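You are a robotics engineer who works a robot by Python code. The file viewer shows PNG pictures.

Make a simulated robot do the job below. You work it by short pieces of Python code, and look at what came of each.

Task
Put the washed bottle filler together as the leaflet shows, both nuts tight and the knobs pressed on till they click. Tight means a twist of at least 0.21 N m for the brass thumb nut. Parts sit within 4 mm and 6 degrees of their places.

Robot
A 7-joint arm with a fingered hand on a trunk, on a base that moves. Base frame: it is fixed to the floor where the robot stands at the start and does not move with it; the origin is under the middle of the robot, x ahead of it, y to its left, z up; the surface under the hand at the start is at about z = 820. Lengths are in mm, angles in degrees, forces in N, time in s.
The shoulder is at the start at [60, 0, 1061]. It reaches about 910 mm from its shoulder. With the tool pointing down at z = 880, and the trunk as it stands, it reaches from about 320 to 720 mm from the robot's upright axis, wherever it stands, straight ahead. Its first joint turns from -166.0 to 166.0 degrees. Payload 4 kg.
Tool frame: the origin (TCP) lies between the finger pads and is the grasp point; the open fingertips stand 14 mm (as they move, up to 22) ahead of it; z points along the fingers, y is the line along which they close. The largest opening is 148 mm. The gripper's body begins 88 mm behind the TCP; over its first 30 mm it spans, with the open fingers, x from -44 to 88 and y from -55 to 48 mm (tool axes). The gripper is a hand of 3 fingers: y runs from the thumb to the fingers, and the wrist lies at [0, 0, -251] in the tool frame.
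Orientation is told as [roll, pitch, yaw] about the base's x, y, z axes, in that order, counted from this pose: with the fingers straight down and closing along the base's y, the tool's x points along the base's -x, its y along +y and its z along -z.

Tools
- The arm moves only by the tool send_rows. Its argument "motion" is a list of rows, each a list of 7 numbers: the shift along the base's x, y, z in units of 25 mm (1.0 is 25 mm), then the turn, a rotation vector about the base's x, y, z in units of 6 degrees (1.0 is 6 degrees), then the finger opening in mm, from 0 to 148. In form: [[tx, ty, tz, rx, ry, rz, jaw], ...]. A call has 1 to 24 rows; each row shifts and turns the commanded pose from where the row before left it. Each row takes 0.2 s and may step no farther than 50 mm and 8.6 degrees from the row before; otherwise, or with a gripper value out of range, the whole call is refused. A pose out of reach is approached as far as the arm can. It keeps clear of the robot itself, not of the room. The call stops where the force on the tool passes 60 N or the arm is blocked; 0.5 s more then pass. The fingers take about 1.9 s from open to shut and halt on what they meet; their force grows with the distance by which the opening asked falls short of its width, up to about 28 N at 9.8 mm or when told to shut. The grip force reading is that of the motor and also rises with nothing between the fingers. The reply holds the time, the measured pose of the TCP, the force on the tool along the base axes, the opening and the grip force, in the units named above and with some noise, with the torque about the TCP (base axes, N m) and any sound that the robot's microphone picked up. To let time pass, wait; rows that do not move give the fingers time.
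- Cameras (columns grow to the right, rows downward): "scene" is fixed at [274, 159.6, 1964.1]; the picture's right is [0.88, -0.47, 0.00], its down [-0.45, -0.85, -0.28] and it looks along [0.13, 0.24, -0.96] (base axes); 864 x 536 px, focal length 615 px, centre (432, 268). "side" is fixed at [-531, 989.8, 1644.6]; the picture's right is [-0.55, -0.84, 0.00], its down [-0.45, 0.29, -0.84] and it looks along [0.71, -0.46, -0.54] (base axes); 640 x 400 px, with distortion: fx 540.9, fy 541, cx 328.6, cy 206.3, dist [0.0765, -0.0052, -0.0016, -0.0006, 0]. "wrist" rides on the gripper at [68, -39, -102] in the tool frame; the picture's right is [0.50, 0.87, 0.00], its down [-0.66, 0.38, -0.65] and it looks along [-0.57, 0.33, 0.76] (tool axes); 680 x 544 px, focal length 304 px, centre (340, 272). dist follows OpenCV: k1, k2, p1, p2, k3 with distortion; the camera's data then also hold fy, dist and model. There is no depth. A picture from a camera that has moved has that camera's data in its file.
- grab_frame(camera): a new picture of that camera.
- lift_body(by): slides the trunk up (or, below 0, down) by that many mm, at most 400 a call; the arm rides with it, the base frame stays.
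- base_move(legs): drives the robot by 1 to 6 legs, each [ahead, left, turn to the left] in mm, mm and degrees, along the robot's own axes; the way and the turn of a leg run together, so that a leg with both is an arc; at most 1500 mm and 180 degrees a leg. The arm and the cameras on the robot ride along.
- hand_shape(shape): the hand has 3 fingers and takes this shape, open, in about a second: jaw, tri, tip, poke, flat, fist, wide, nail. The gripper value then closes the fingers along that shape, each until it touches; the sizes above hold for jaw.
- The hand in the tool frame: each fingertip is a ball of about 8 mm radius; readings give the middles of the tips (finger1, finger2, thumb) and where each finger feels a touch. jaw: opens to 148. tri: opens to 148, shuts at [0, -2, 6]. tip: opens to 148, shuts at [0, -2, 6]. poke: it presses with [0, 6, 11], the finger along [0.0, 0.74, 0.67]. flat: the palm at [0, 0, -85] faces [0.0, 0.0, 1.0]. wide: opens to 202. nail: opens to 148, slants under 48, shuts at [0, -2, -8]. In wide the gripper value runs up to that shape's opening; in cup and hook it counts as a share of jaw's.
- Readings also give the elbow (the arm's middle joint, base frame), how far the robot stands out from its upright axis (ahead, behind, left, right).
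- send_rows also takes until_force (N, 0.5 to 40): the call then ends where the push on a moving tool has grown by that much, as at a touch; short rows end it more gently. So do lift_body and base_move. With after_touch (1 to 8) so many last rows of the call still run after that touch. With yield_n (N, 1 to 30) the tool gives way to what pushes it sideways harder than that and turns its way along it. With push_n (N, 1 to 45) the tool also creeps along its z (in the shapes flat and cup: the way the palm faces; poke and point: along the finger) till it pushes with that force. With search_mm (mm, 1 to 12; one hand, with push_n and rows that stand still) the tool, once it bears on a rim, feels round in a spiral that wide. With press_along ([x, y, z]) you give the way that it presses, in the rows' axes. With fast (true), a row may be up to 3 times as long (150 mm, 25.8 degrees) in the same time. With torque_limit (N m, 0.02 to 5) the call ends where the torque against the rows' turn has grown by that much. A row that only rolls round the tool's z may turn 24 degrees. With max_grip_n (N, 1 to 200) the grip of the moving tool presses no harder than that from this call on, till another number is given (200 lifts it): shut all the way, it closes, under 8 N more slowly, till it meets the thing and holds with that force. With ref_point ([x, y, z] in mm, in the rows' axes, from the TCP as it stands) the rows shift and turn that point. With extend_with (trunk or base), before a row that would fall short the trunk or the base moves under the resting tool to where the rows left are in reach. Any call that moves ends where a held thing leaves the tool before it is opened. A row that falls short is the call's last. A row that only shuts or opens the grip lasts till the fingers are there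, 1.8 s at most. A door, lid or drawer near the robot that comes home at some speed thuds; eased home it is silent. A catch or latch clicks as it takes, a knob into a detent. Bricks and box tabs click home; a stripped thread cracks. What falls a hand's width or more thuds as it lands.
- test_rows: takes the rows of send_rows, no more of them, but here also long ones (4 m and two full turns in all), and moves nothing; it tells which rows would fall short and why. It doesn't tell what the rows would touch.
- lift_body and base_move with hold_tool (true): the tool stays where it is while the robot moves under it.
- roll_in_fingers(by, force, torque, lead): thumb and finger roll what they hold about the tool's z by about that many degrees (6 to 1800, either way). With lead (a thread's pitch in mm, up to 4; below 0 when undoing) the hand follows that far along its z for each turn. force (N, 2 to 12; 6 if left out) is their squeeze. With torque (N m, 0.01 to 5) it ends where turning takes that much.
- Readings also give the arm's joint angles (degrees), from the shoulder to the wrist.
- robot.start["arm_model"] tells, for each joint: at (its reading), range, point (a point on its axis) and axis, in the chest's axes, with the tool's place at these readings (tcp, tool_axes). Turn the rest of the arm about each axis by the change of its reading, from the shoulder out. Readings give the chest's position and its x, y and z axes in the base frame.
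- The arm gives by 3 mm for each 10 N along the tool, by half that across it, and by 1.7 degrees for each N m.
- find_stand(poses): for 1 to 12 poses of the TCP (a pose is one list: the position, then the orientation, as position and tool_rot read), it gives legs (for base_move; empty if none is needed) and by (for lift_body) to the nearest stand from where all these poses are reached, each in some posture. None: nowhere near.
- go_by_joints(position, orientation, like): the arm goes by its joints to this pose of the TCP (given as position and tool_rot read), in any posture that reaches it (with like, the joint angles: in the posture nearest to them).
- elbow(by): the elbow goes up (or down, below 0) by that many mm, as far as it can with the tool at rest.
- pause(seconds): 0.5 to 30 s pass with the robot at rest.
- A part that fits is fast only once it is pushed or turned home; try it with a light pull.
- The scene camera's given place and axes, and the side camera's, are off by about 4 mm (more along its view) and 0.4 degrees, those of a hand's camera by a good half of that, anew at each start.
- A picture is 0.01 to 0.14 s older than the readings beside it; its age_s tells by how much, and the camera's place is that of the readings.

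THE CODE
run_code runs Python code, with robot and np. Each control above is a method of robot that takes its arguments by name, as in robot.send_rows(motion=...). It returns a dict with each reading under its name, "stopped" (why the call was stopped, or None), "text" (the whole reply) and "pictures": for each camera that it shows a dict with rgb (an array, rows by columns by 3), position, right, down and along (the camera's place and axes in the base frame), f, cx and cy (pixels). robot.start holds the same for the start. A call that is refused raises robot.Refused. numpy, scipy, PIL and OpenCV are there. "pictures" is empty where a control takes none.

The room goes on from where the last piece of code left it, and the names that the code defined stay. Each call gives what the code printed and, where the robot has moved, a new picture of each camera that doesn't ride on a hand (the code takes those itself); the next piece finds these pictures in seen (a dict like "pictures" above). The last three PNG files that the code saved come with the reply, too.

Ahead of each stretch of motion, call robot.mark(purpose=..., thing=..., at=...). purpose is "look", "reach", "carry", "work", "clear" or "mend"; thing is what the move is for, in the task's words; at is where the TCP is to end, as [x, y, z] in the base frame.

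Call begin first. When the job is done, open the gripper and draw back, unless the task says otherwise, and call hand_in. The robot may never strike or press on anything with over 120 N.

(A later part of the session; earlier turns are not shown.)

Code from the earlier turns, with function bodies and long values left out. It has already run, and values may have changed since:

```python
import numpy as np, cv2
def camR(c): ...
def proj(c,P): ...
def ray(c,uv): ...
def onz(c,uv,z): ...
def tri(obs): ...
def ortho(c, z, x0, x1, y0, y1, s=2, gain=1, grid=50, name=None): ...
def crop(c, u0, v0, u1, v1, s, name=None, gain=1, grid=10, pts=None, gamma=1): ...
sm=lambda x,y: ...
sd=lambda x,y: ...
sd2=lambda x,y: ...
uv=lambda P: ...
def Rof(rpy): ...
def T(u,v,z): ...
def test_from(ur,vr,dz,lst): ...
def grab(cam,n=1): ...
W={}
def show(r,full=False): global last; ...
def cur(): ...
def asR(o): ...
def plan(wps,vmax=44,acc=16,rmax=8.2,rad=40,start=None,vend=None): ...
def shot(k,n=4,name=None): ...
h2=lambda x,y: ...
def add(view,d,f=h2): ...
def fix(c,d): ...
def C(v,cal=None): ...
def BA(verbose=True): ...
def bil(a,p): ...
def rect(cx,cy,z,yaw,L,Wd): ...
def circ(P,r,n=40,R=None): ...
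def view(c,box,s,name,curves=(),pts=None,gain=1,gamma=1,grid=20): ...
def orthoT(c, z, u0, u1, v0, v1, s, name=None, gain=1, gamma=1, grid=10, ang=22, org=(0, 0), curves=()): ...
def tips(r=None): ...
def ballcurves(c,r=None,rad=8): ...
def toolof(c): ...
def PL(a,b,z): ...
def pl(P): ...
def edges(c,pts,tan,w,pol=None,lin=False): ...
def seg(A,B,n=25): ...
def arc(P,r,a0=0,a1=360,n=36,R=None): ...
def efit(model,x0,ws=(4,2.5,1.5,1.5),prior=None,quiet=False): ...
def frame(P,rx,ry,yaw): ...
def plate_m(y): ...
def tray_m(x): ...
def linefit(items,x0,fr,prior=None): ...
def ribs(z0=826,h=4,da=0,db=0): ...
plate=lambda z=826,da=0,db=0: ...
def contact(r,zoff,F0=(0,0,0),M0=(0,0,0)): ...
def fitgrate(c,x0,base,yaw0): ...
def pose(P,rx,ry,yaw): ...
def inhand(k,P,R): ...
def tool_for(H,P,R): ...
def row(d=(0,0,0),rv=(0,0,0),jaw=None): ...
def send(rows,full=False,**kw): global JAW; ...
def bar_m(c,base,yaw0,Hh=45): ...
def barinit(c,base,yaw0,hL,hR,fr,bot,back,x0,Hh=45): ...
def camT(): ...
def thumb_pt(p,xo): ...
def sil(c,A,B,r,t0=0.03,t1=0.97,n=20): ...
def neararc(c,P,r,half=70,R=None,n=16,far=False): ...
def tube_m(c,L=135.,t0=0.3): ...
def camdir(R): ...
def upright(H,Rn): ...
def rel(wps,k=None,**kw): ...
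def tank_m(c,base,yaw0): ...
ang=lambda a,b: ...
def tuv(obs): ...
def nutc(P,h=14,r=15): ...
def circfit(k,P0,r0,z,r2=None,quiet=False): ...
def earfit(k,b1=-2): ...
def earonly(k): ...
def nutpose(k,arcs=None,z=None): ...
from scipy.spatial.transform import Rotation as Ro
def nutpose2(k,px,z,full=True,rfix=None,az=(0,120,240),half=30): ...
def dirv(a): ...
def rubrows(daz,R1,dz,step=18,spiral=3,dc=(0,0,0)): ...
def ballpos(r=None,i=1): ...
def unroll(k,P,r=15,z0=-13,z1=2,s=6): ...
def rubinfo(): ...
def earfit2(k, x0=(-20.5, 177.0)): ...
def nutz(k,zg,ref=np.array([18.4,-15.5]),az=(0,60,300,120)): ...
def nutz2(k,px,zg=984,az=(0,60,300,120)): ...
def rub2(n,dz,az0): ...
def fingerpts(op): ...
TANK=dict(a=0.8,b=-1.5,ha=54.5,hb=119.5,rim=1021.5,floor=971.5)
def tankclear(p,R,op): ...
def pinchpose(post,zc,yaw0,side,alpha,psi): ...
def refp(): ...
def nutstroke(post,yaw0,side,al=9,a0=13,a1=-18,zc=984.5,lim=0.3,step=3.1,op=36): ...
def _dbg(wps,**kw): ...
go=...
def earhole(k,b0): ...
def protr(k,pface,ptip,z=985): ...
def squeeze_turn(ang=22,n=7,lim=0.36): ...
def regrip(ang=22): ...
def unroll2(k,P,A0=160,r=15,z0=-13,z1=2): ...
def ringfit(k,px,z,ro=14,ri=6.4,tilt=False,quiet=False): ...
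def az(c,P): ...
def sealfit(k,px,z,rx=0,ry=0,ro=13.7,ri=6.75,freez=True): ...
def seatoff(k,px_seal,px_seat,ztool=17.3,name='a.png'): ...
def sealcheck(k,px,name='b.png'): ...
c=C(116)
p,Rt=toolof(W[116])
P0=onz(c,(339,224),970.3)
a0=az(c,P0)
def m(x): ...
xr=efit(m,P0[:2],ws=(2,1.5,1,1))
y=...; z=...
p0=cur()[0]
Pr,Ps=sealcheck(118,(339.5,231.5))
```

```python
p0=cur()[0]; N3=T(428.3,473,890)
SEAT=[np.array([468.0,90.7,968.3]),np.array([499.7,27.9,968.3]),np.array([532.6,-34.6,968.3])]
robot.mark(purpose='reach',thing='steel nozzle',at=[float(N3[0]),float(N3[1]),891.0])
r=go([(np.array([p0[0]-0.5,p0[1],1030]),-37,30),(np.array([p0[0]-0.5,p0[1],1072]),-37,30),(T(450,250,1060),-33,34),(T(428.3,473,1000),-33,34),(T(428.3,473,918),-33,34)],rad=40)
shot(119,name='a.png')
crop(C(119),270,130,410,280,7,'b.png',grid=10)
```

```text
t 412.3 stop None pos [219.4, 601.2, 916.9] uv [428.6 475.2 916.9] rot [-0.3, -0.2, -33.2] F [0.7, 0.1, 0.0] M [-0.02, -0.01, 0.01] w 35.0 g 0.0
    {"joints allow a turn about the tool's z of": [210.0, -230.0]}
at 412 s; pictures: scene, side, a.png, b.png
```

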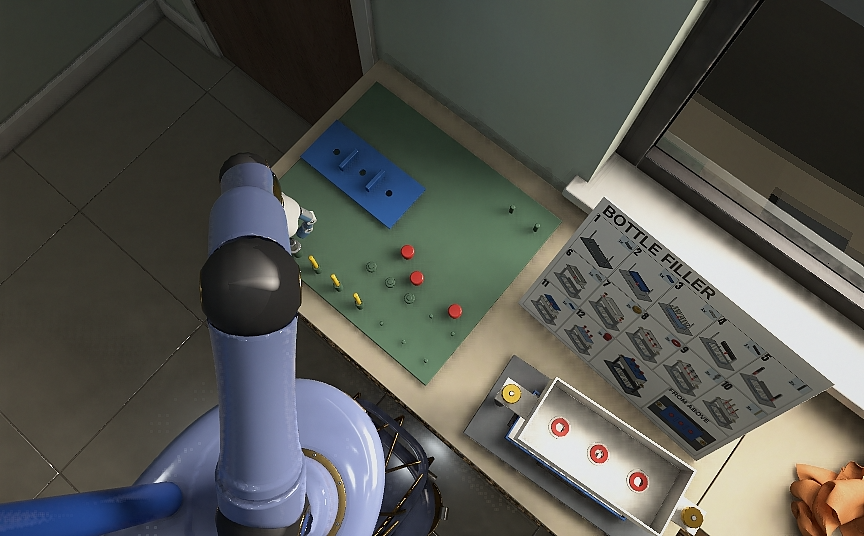

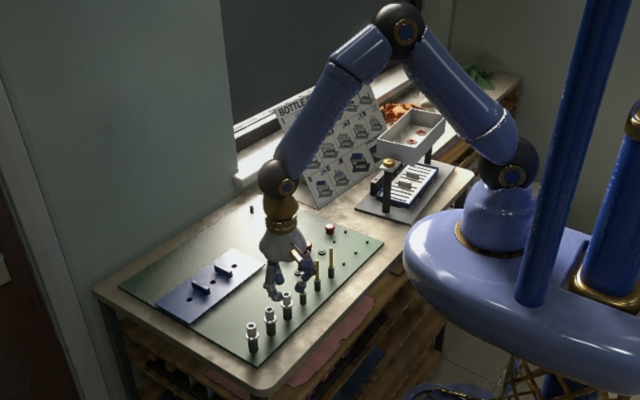

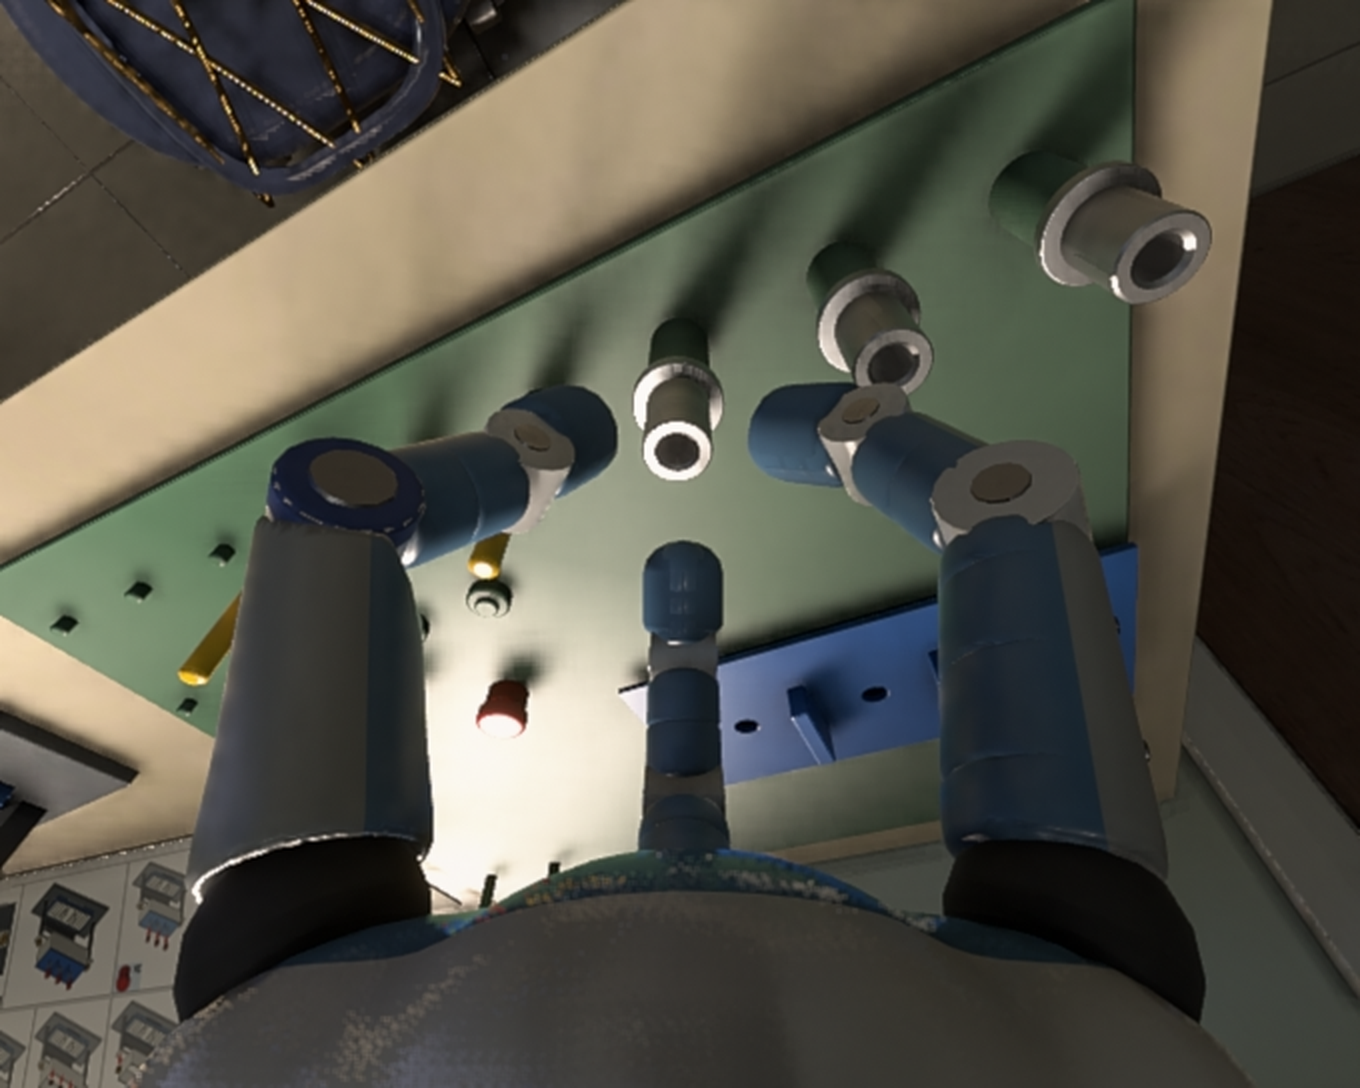

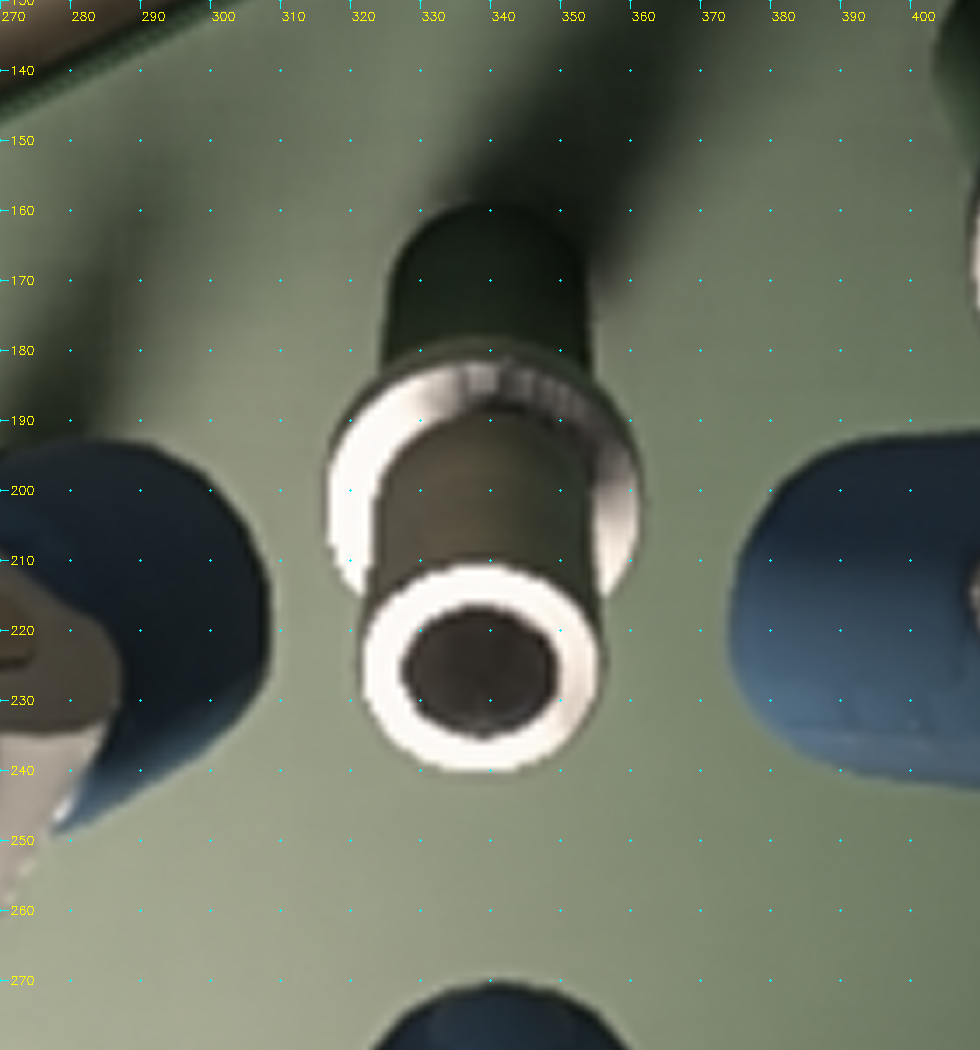

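```python
c=C(119); p,Rt=toolof(W[119]); print(p,cur()[0])
pxs=[(338.8,225.7),(447.5,181),(581.5,127.5)]
x0=[]
for q in pxs: x0+=list(onz(c,q,890)[:2])
x0+=[890,8.5,5.5,867,12.5,10]
def nm(x):
    zt,rt,rb,zf,rf,rh=x[6:]; out=[]
    for i in range(3):
        P=np.array([x[2*i],x[2*i+1],0.]); a0=az(c,P)
        out+=[(c,arc(P+[0,0,zt],rt,0,360,36)),(c,arc(P+[0,0,zf],rf,a0-100,a0+100,24)),(c,arc(P+[0,0,zf],rt,a0-70,a0+70,14)),(c,arc(P+[0,0,824.5],rh,a0-70,a0+70,14))]
        out+=sil(c,P+[0,0,zf],P+[0,0,zt],rt,0.1,0.9,8)+sil(c,P+[0,0,826],P+[0,0,842],rh,0.1,0.9,8)
        if i==0: out+=[(c,arc(P+[0,0,zt],rb,0,360,24))]
    return out
x=efit(nm,x0,ws=(4,3,2,1.5,1))
for i in range(3): print(uv(np.array([x[2*i],x[2*i+1],x[6]])))
view(c,(300,60,620,260),4,'a.png',[m[1][0] for m in nm(x)])
NZ=x.copy()
```

```text
[218.16541177 600.95964609 918.17066383] [219.4 601.2 916.9]
fit [220.56 598.97 200.55 649.11 180.5  699.18 889.96   8.53   5.58 865.74
  12.79   9.71] inl 272/384 med 0.23
[428.9 472.7 890. ]
[429.1 526.7 890. ]
[429.3 580.6 890. ]
at 412 s; pictures: a.png
```

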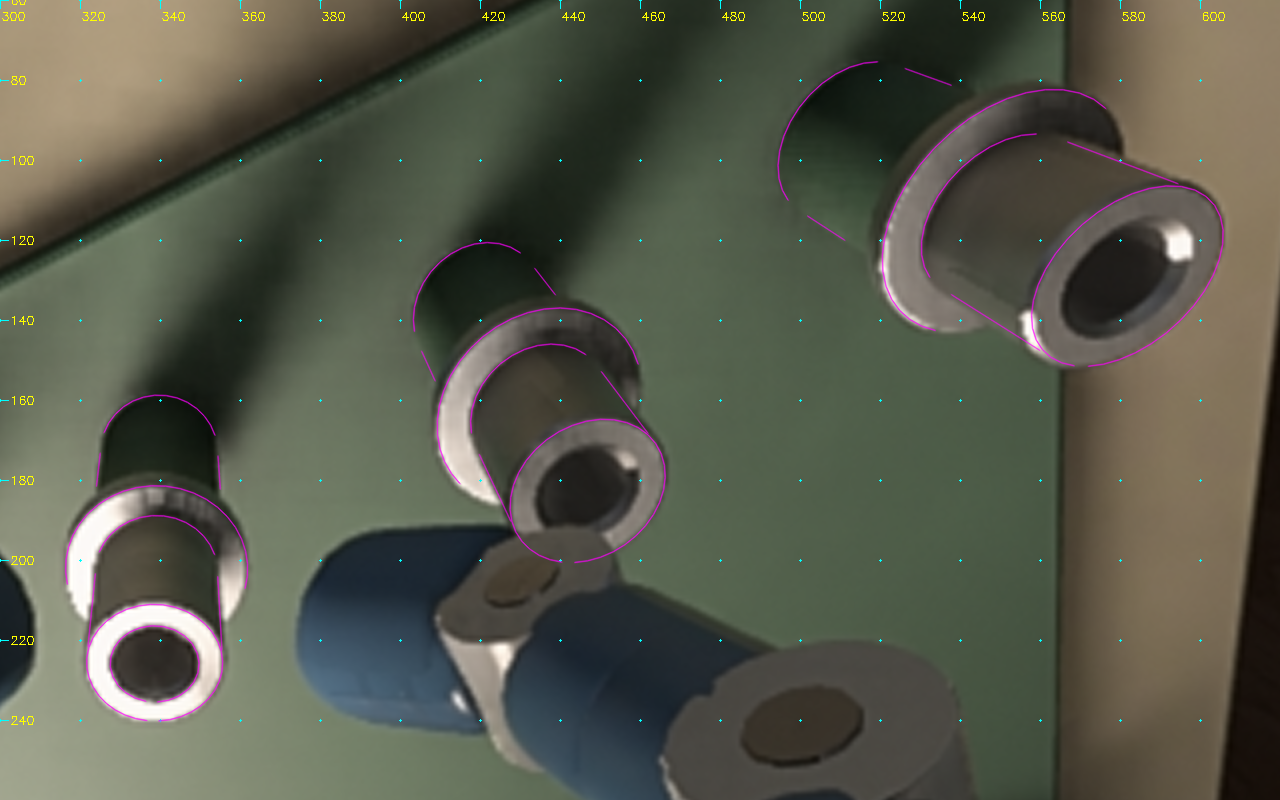

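```python
P=np.array([NZ[0],NZ[1],890.]); d=P-Rt@np.array([-0.5,0.2,0])-p; print(d)
r=send([row((d[0]*0.5,d[1]*0.5,d[2]*0.3),jaw=30),row((d[0]*0.5,d[1]*0.5,d[2]*0.4)),row((0,0,d[2]*0.3))],max_grip_n=200)
shot(120); c=C(120); p,Rt=toolof(W[120]); Pq,rq=circfit(120,onz(c,(340,243),890),8.5,890); off=Rt.T@(Pq-p); print('tool',off)
crop(c,270,160,410,290,7,'a.png',grid=10)
```

```text
[  1.8700945   -1.8843083  -28.17033373]
t 413.4 stop None pos [222.2, 598.6, 890.5] uv [430.3 471.8 890.5] rot [-0.3, -0.2, -33.2] F [-0.5, -1.2, 0.5] M [0.02, -0.01, 0.0] w 29.0 g 0.0
    {"joints allow a turn about the tool's z of": [210.0, -230.0]}
fit [216.78 598.63   8.61] inl 12/36 med 0.37
tool [ 4.32772229 -2.61712537  2.15994373]
at 413 s; pictures: scene, side, a.png
```

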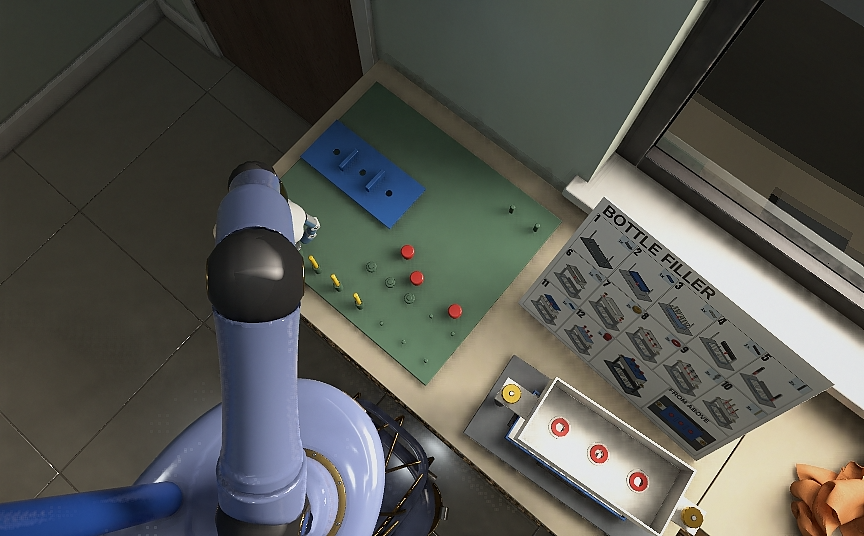

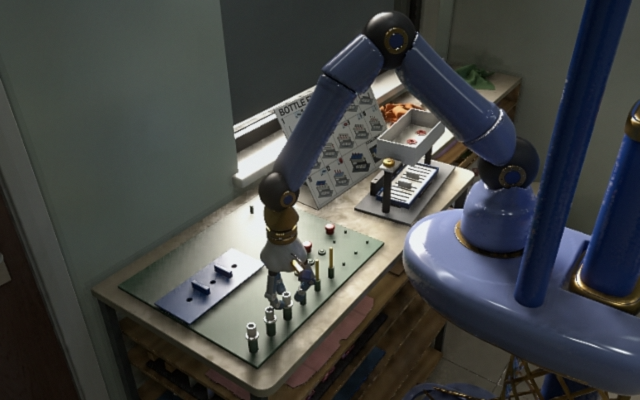

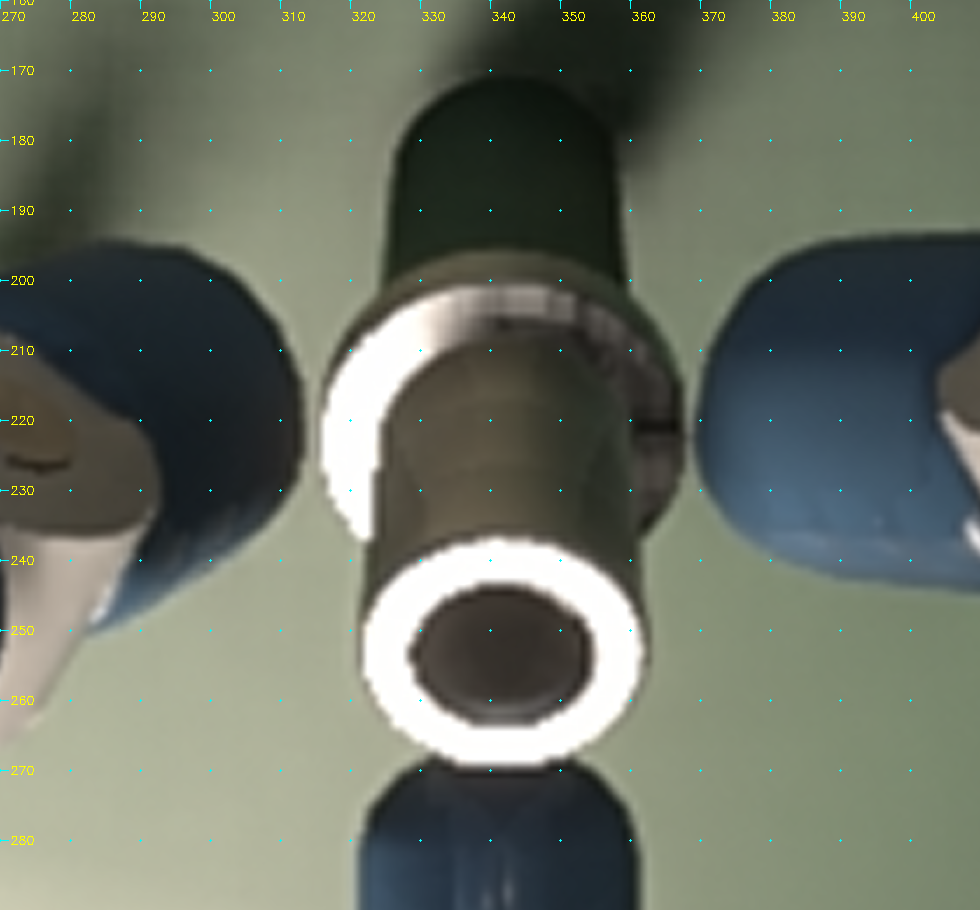

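```python
def nozfit(k,px,z,held=False,name=None,freez=False,tilt=False):
    c=C(k); P0=onz(c,px,z); a0=az(c,P0)
    def m(x):
        P=np.array(x[:3]); R=Ro.from_rotvec(np.radians([x[3],x[4],0])).as_matrix(); F=P-24.2*R[:,2]
        h=45 if held else 95
        return [(c,arc(P,8.53,0,360,36,R)),(c,arc(P,5.58,0,360,24,R)),(c,arc(F,12.8,a0-h,a0+h,24,R)),(c,arc(F-3*R[:,2],12.8,a0-40,a0+40,12,R))]
    x=efit(m,[*P0,0,0],ws=(3,2,1.5,1,1),prior=[30,30,3 if freez else .01]+[9 if tilt else .01]*2)
    if name: view(c,(280,140,400,280),7,name,[q[1][0] for q in m(x)])
    return x[:3],Ro.from_rotvec(np.radians([x[3],x[4],0])).as_matrix()
Pq,Rq=nozfit(120,(341.8,253.3),890,name='a.png'); off=Rt.T@(Pq-p); print('tool',off)
if np.hypot(off[0]+0.5,off[1]-0.2)<1.6:
    r=send([row(jaw=8)],full=True)
    shot(121); crop(C(121),270,160,410,290,7,'b.png',grid=10)
```

```text
fit [221.99 598.28 890.    -0.    -0.  ] inl 81/96 med 0.13
tool [-0.22548819 -0.06302012  2.14950664]
t: 414.7
position: [221.7, 599.4, 890.8]
tool_rot: [-0.3, -0.1, -33.2]
ft_force: [0.1, 0.2, 0.0]
mean force: [0.11, 0.12, 0.24]
torque: [0.02, 0.02, 0.01]
grip_width: 16.5
grasp_force: 16.0
shape: tip
fingertips: [[8.8, 8.0, 5.1], [-9.5, 6.2, 3.7], [-0.1, -14.9, 5.4]]
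touch: [[5.9, 4.7, 4.8], [-5.9, 2.8, 4.7], [1.4, -10.5, 5.5]]
joint angles: [-28.4, 40.3, 22.6, 108.2, -24.6, 36.6, 31.2]
elbow: [202.0, 382.0, 1381.9]
joints allow a turn about the tool's z of: [210.0, -230.0]
trunk travel left (down, up): [-583.0, 7.0]
robot x, y, heading: [1.7, 164.7, 21.7]
stands out: [423.0, 334.0, 379.0, 327.0]
chest position: [0.7, 163.6, 1146.7]
chest axes: [[0.9281, 0.3723, -0.0001], [-0.3723, 0.9281, -0.0002], [0.0, 0.0002, 1.0]]
at 415 s; pictures: scene, side, a.png, b.png
```

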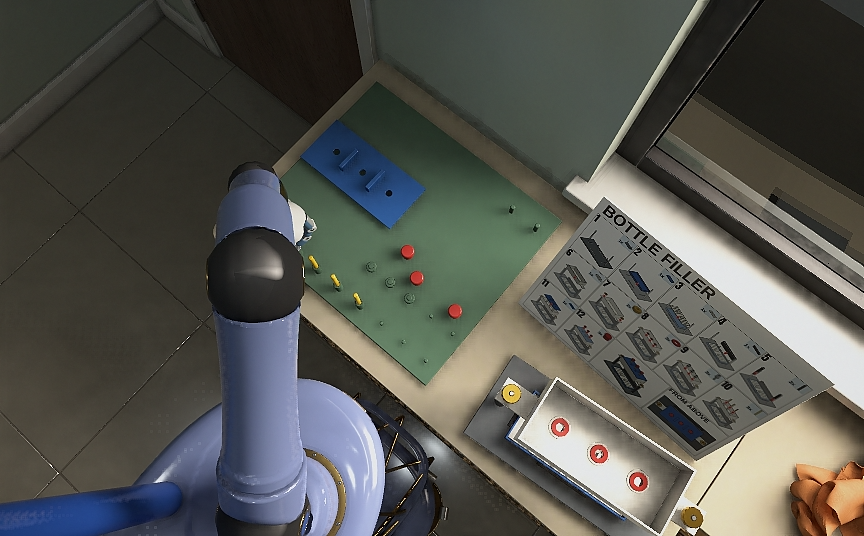

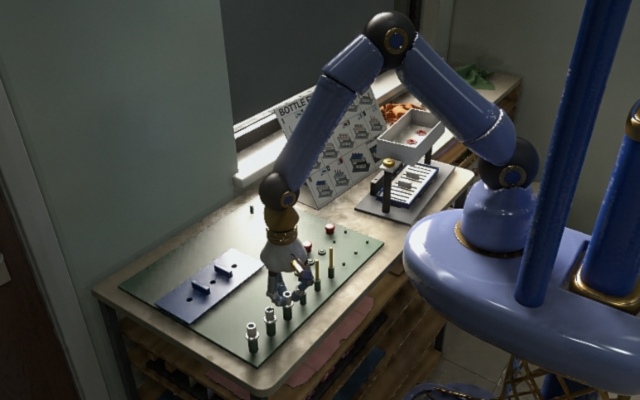

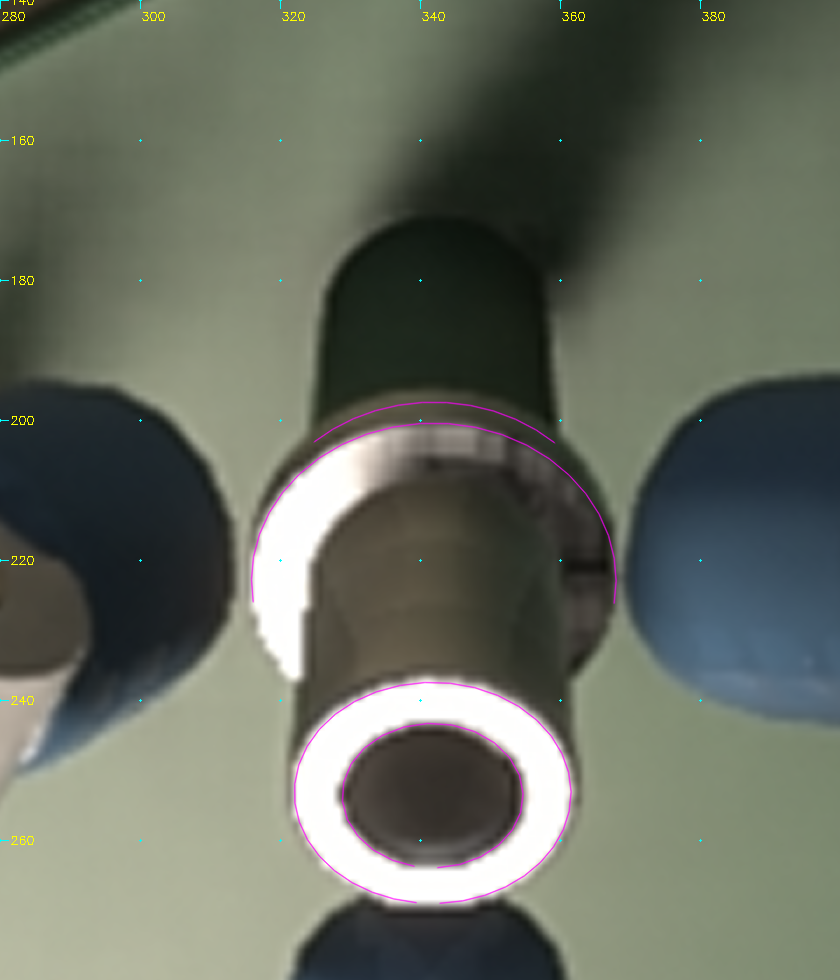

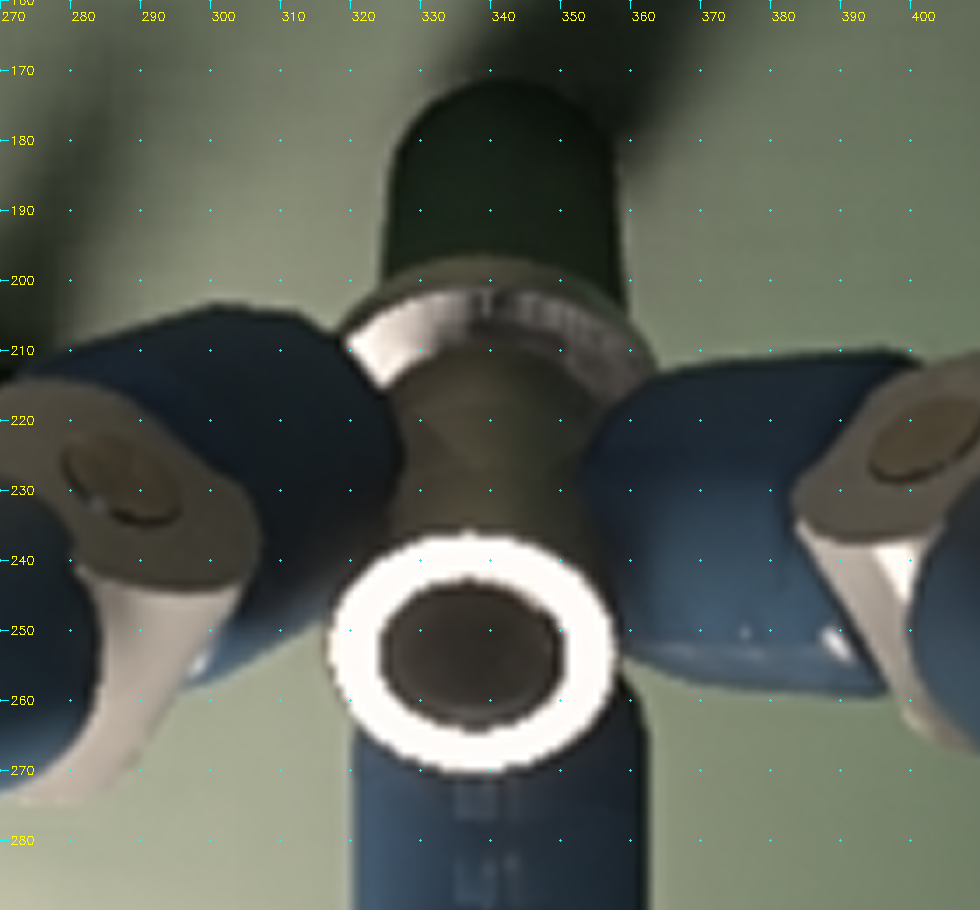

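```python
robot.mark(purpose='carry',thing='steel nozzle',at=[float(SEAT[2][0]),float(SEAT[2][1]),1000.0])
r=send([row((0,0,6)),row((0,0,14)),row((0,0,20)),row((0,0,20)),row((0,0,12))],full=True)
shot(122); crop(C(122),270,140,410,290,7,'b.png',grid=10)
s=C(grab('side',4)); pp=proj(s,cur()[0]-[0,0,30])[0]; crop(s,int(pp[0])-35,int(pp[1])-35,int(pp[0])+35,int(pp[1])+35,14,'a.png',grid=10,gamma=0.8)
```

```text
t: 416.2
position: [220.9, 599.2, 961.1]
tool_rot: [-0.3, -0.2, -33.2]
ft_force: [-0.2, -0.1, -0.8]
torque: [0.01, 0.01, -0.03]
grip_width: 16.9
grasp_force: 24.1
shape: tip
fingertips: [[10.8, 7.3, 5.4], [-9.7, 4.6, 4.4], [0.3, -16.4, 4.9]]
touch: [[6.9, 3.4, 4.7], [-4.9, 2.0, 4.2], [0.9, -12.3, 5.1]]
joint angles: [-25.3, 32.0, 26.7, 107.1, -19.4, 45.7, 27.2]
elbow: [184.0, 350.4, 1413.8]
joints allow a turn about the tool's z of: [210.0, -230.0]
trunk travel left (down, up): [-583.0, 7.0]
robot x, y, heading: [1.7, 164.7, 21.7]
stands out: [422.0, 334.0, 379.0, 327.0]
chest position: [0.7, 163.6, 1146.7]
chest axes: [[0.9281, 0.3723, -0.0001], [-0.3723, 0.9281, -0.0003], [0.0, 0.0003, 1.0]]
at 416 s; pictures: scene, side, b.png, a.png
```

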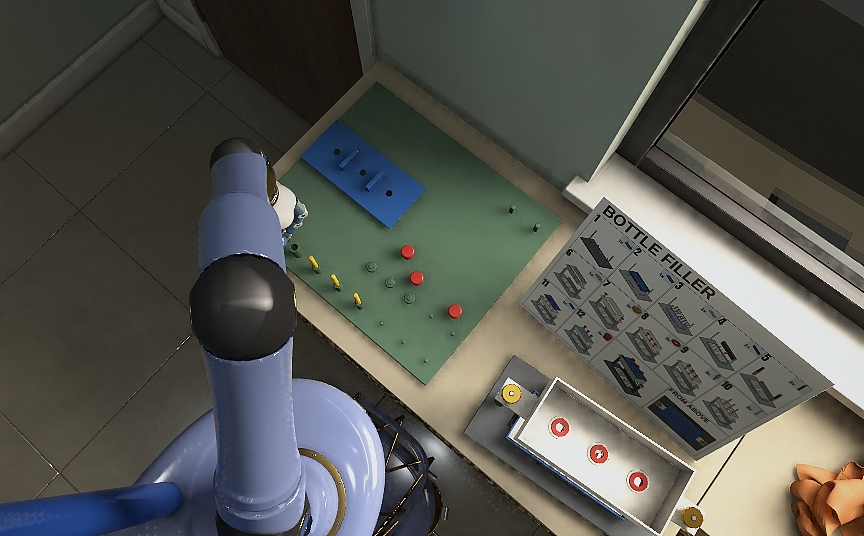

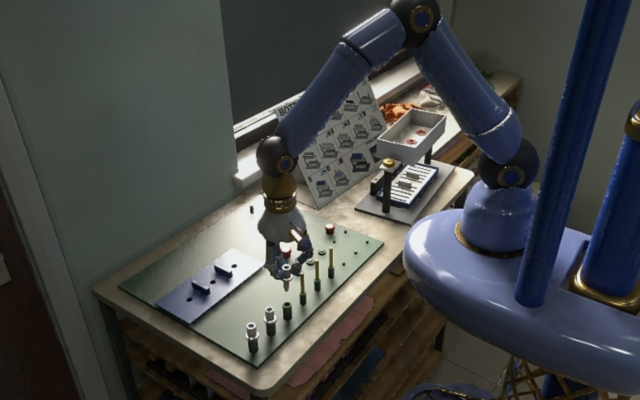

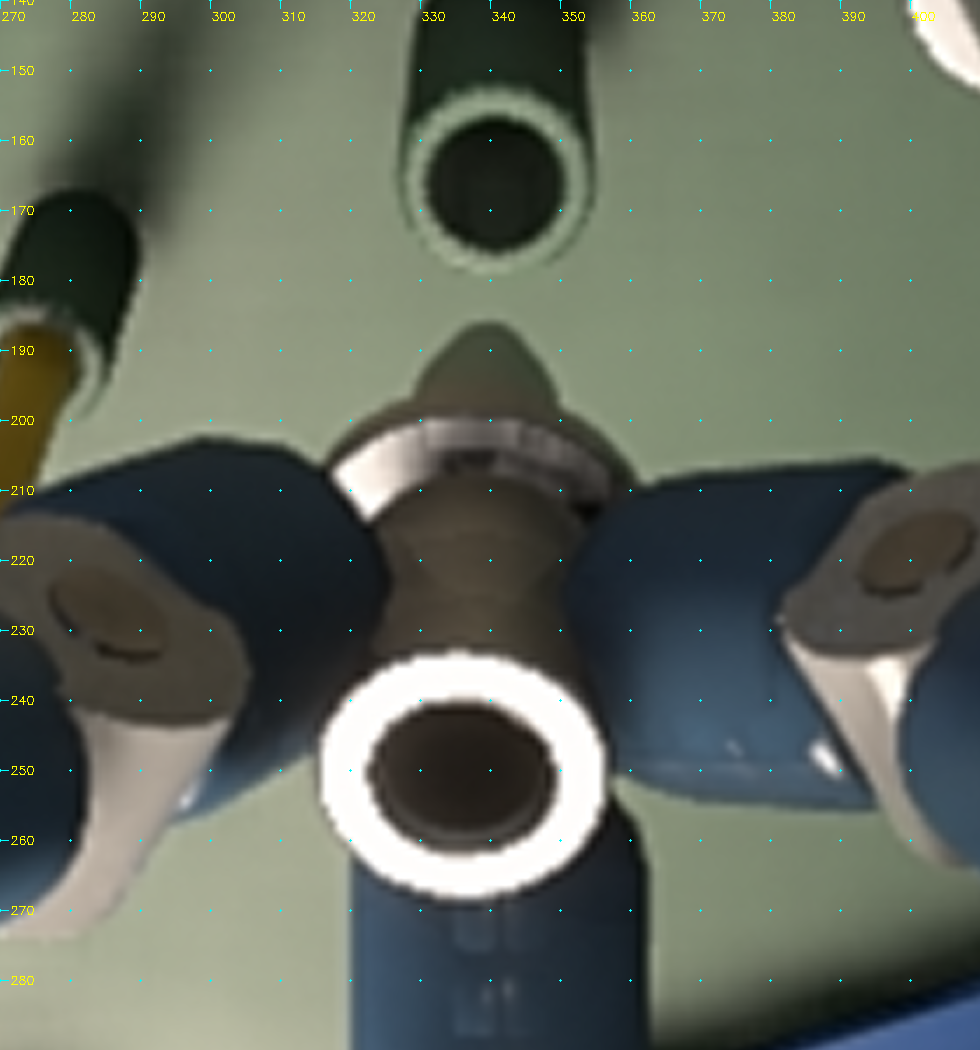

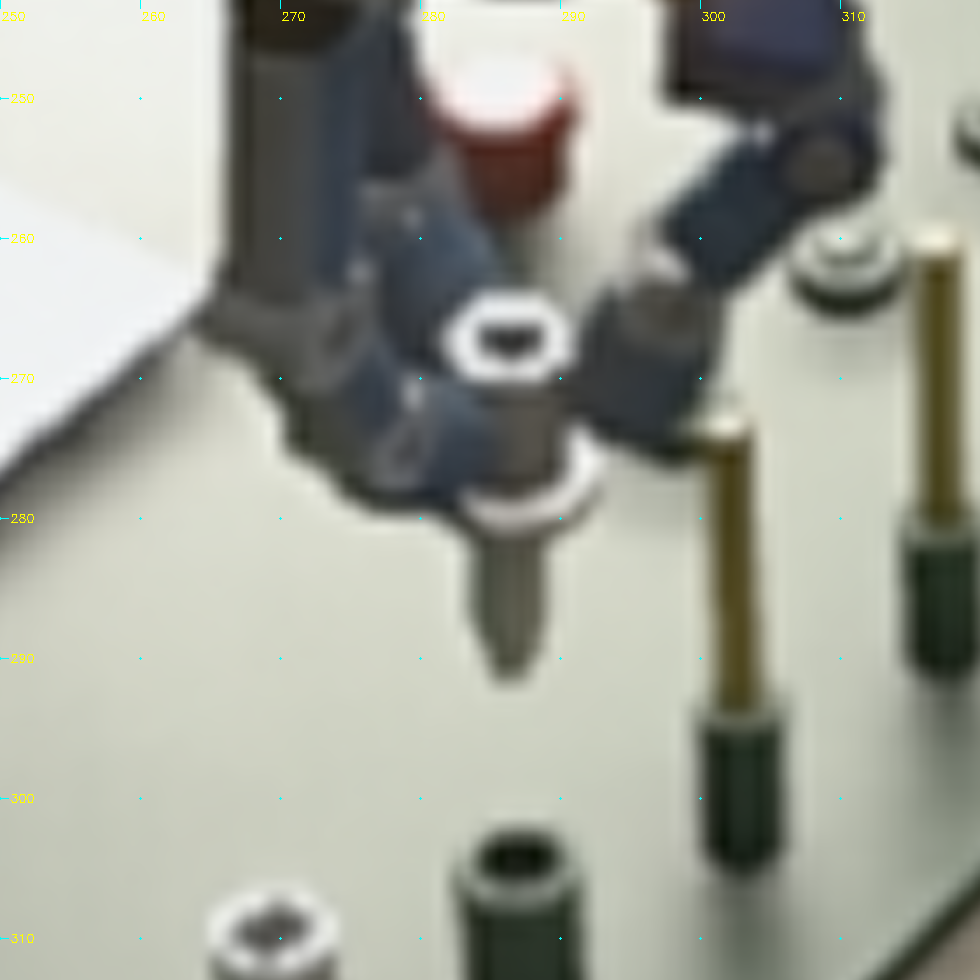

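```python
def nozheld(k,px,zt,name='a.png',L=65.5,rtip=2.6):
    c=C(k); p,Rt=toolof(W[k]); P0=onz(c,px,p[2]-zt); a0=az(c,P0)
    def m(x):
        P=np.array(x[:3]); R=Ro.from_rotvec(np.radians([x[3],x[4],0])).as_matrix(); F=P-24.2*R[:,2]
        return [(c,arc(P,8.7,0,360,36,R)),(c,arc(P,5.58,0,360,24,R)),(c,arc(F,12.8,a0-45,a0+45,24,R)),(c,arc(F-4*R[:,2],12.9,a0-50,a0-28,6,R)),(c,arc(F-4*R[:,2],12.9,a0+28,a0+50,6,R))]
    x=efit(m,[*P0,0,0],ws=(3,2,1.5,1,1),prior=[30,30,.01,9,9])
    P=x[:3]; R=Ro.from_rotvec(np.radians([x[3],x[4],0])).as_matrix()
    view(c,(290,165,390,275),9,name,[q[1][0] for q in m(x)]+[circ(P-L*R[:,2],rtip,R=R),circ(P-(L-10)*R[:,2],5.7,R=R)])
    print('top',Rt.T@(P-p),'axis(tool)',Rt.T@-R[:,2],'tip',Rt.T@(P-L*R[:,2]-p))
    return P,R
Pn,Rn=nozheld(122,(336,250.8),1.8)
c=C(122); Ph,rh=circfit(122,onz(c,(340.7,166),862),7,862); print(Ph,rh)
```

```text
fit [ 2.1929e+02  5.9864e+02  9.6150e+02  6.6000e-01 -3.2000e+00] inl 90/96 med 0.23
top [ 0.02470627 -3.05171791  1.81571275] axis(tool) [-0.04029069  0.04560753  0.99814659] tip [-2.61433389e+00 -6.44250133e-02  6.71943144e+01]
fit [221.69 600.2    6.77] inl 36/36 med 0.07
[221.69491312 600.19982221 862.        ] 6.774647917131315
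at 416 s; pictures: a.png
```

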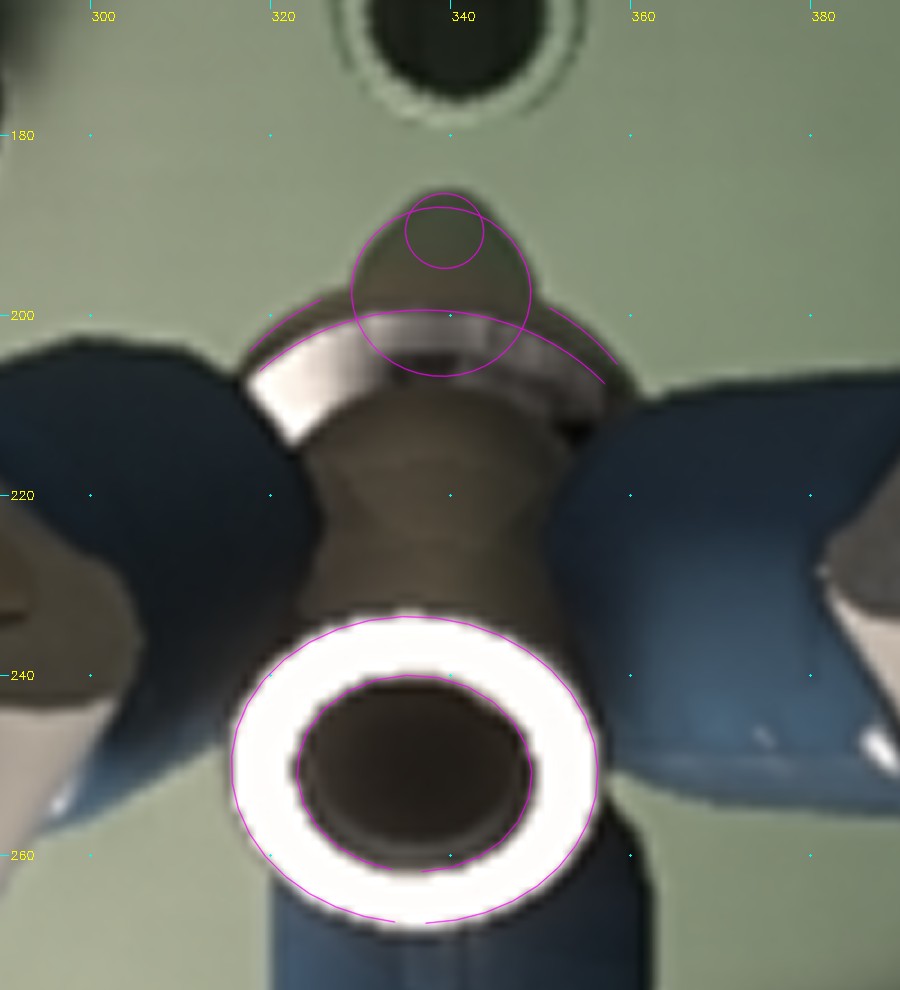

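```python
p,Rt=toolof(W[122]); topT=Rt.T@(Pn-p); axT=Rt.T@-Rn[:,2]
def stand(yaw,topT,axT,Ptop):
    R=Rof([0,0,yaw]); a=R@axT; rv=np.cross(a,[0,0,-1]); rv=rv/max(1e-9,np.linalg.norm(rv))*np.arccos(np.clip(-a[2],-1,1))
    R=Ro.from_rotvec(rv).as_matrix()@R; return Ptop-R@topT,R
TANK['a']=1.5
for yaw in (-43,-38,-33,-28):
    q,R1=stand(yaw,topT,axT,np.array([*SEAT[2][:2],999.9])); print(yaw,q,[round(tankclear(q,R1,op),1) for op in (17,27)])
q,R1=stand(-36,topT,axT,np.array([*SEAT[2][:2],999.9]))
p0=cur()[0]
r=go([(p0+[0,0,45],-33),(T(450,200,1108),-34),(np.array([q[0],q[1],1112]),R1),(np.array([q[0],q[1],1048]),R1)],vmax=44,acc=14,rad=40)
shot(123); crop(C(123),270,130,410,280,7,'b.png',grid=10)
```

```text
-43 [ 534.80506592  -32.37470571 1001.57217076] [np.float64(5.3), np.float64(3.5)]
-38 [ 534.6027278   -32.19098947 1001.57217076] [np.float64(3.5), np.float64(1.7)]
-33 [ 534.38514771  -32.02560725 1001.57217076] [np.float64(2.1), np.float64(0.1)]
-28 [ 534.15398157  -31.87981772 1001.57217076] [np.float64(0.9), np.float64(-1.2)]
t 421.0 stop None pos [536.5, -34.0, 1047.5] uv [ 484.7 -232.5 1047.5] rot [-2.8, 2.5, -35.7] F [0.0, 0.5, -0.6] M [0.01, -0.07, 0.0] w 17.4 g 26.2
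    {'touch': [[7.7, 1.5, 5.3], [-5.4, 1.1, 5.4], [1.1, -11.6, 5.1]], "joints allow a turn about the tool's z of": [280.0, -120.0]}
at 421 s; pictures: scene, side, b.png
```

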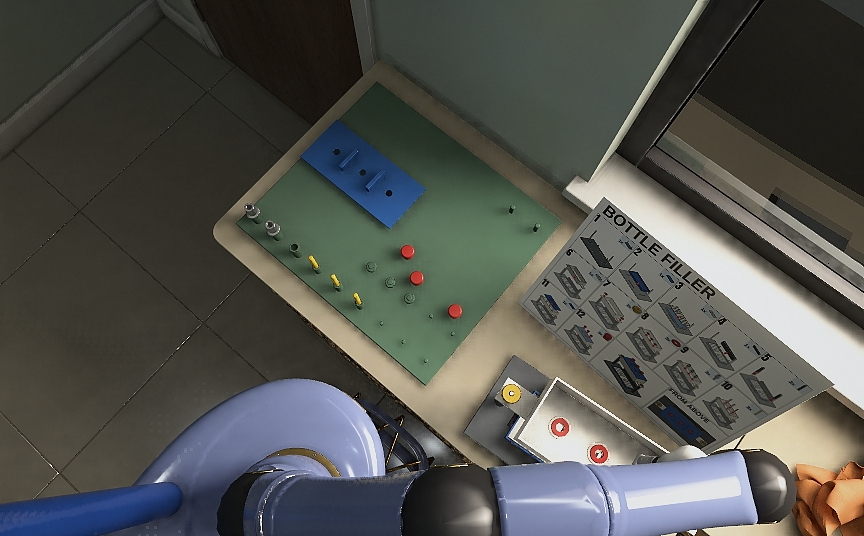

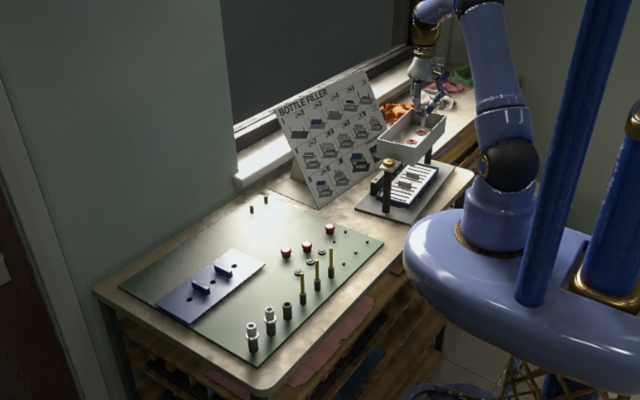

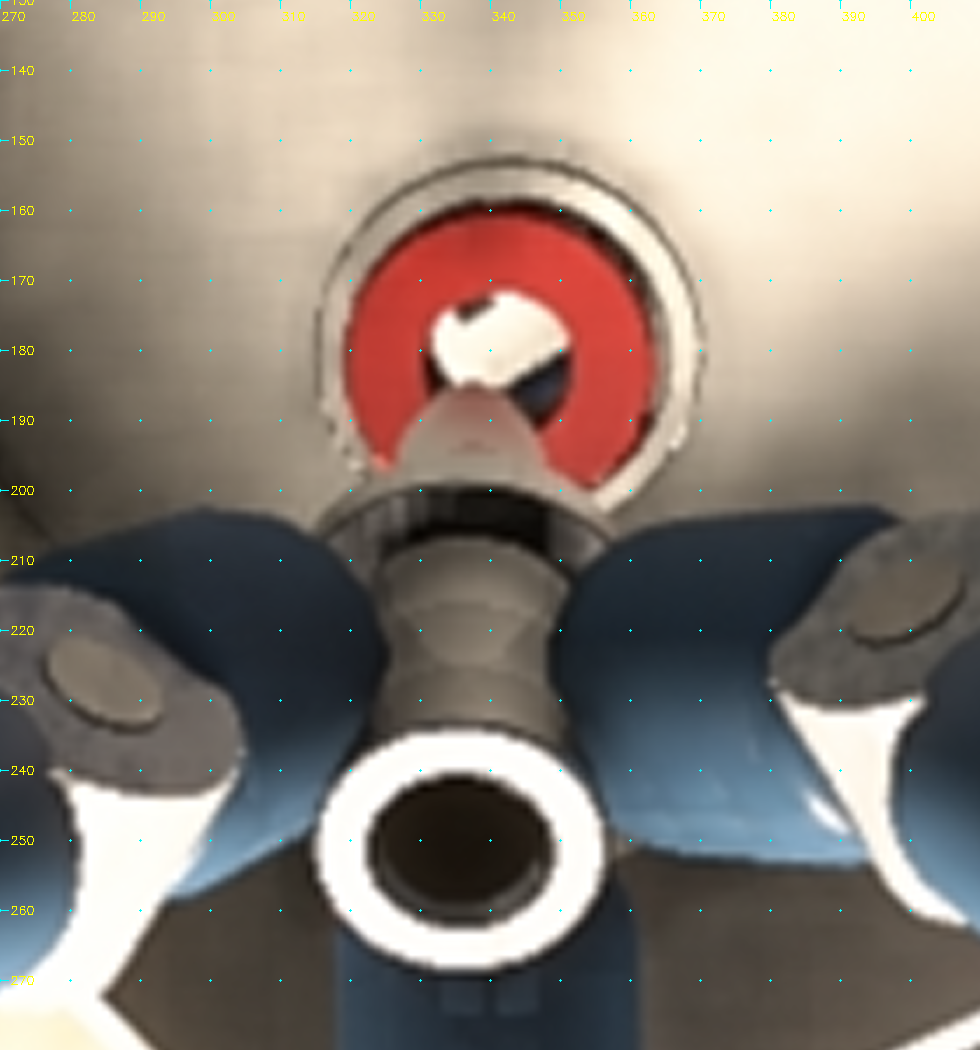

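```python
def ringc(k,px,quiet=False):
    c=C(k); P0=onz(c,px,970.3); a0=az(c,P0)
    def m(x):
        P=np.array([x[0],x[1],970.3]); return [(c,arc(P,17,a0-125,a0+125,40)),(c,arc(P,14.65,a0-50,a0+50,20))]
    xr=efit(m,P0[:2],ws=(3,2,1.5,1,1),quiet=quiet); return np.array([*xr,970.3])
def nozheld2(k,px,tippx,zt,name='a.png',L=65.5,rtip=2.6,extra=[]):
    c=C(k); p,Rt=toolof(W[k]); P0=onz(c,px,p[2]-zt); a0=az(c,P0)
    # start from the tip's near edge
    Q=onz(c,tippx,P0[2]-L); Q=Q-rtip*dirv(a0); a=(P0-Q)/np.linalg.norm(P0-Q); rv0=np.degrees(np.cross([0,0,1],a))
    def m(x):
        P=np.array(x[:3]); R=Ro.from_rotvec(np.radians([x[3],x[4],0])).as_matrix(); F=P-24.2*R[:,2]
        return [(c,arc(P,8.7,0,360,36,R)),(c,arc(P,5.58,0,360,24,R)),(c,arc(F,12.8,a0-45,a0+45,16,R)),(c,arc(P-L*R[:,2],rtip+0.15,a0-50,a0+50,10,R)),(c,arc(P-(L-10)*R[:,2],5.8,a0+65,a0+95,6,R)),(c,arc(P-(L-10)*R[:,2],5.8,a0-95,a0-65,6,R))]
    x=efit(m,[*P0,rv0[0],rv0[1]],ws=(2,1.5,1,1),prior=[30,30,.01,9,9])
    P=x[:3]; R=Ro.from_rotvec(np.radians([x[3],x[4],0])).as_matrix()
    view(c,(290,145,390,275),8,name,[q[1][0] for q in m(x)]+extra)
    print('start tilt',rv0[:2],'top',Rt.T@(P-p),'axis(tool)',Rt.T@-R[:,2],'tip',P-L*R[:,2])
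    return P,R
Pr=ringc(123,(342.5,180.5)); print('ring',Pr)
Pn,Rn=nozheld2(123,(335.8,251.3),(337.7,184.8),1.7,extra=[circ(Pr,17),circ(Pr,14.65)])
print('shift',Pr-(Pn-65.5*Rn[:,2]))
```

```text
fit [531.21 -33.04] inl 48/60 med 0.14
ring [531.20962595 -33.03555658 970.3       ]
fit [ 5.32860e+02 -3.49400e+01  1.04656e+03 -9.40000e-01  1.68000e+00] inl 68/98 med 0.32
start tilt [-0.86613569  1.36067685] top [-0.27714894 -3.01398531  1.84015622] axis(tool) [-0.0301748   0.01931459  0.99935801] tip [530.9436012  -36.0119271  981.09917375]
shift [  0.26602474   2.97637052 -10.79917375]
at 421 s; pictures: a.png
```

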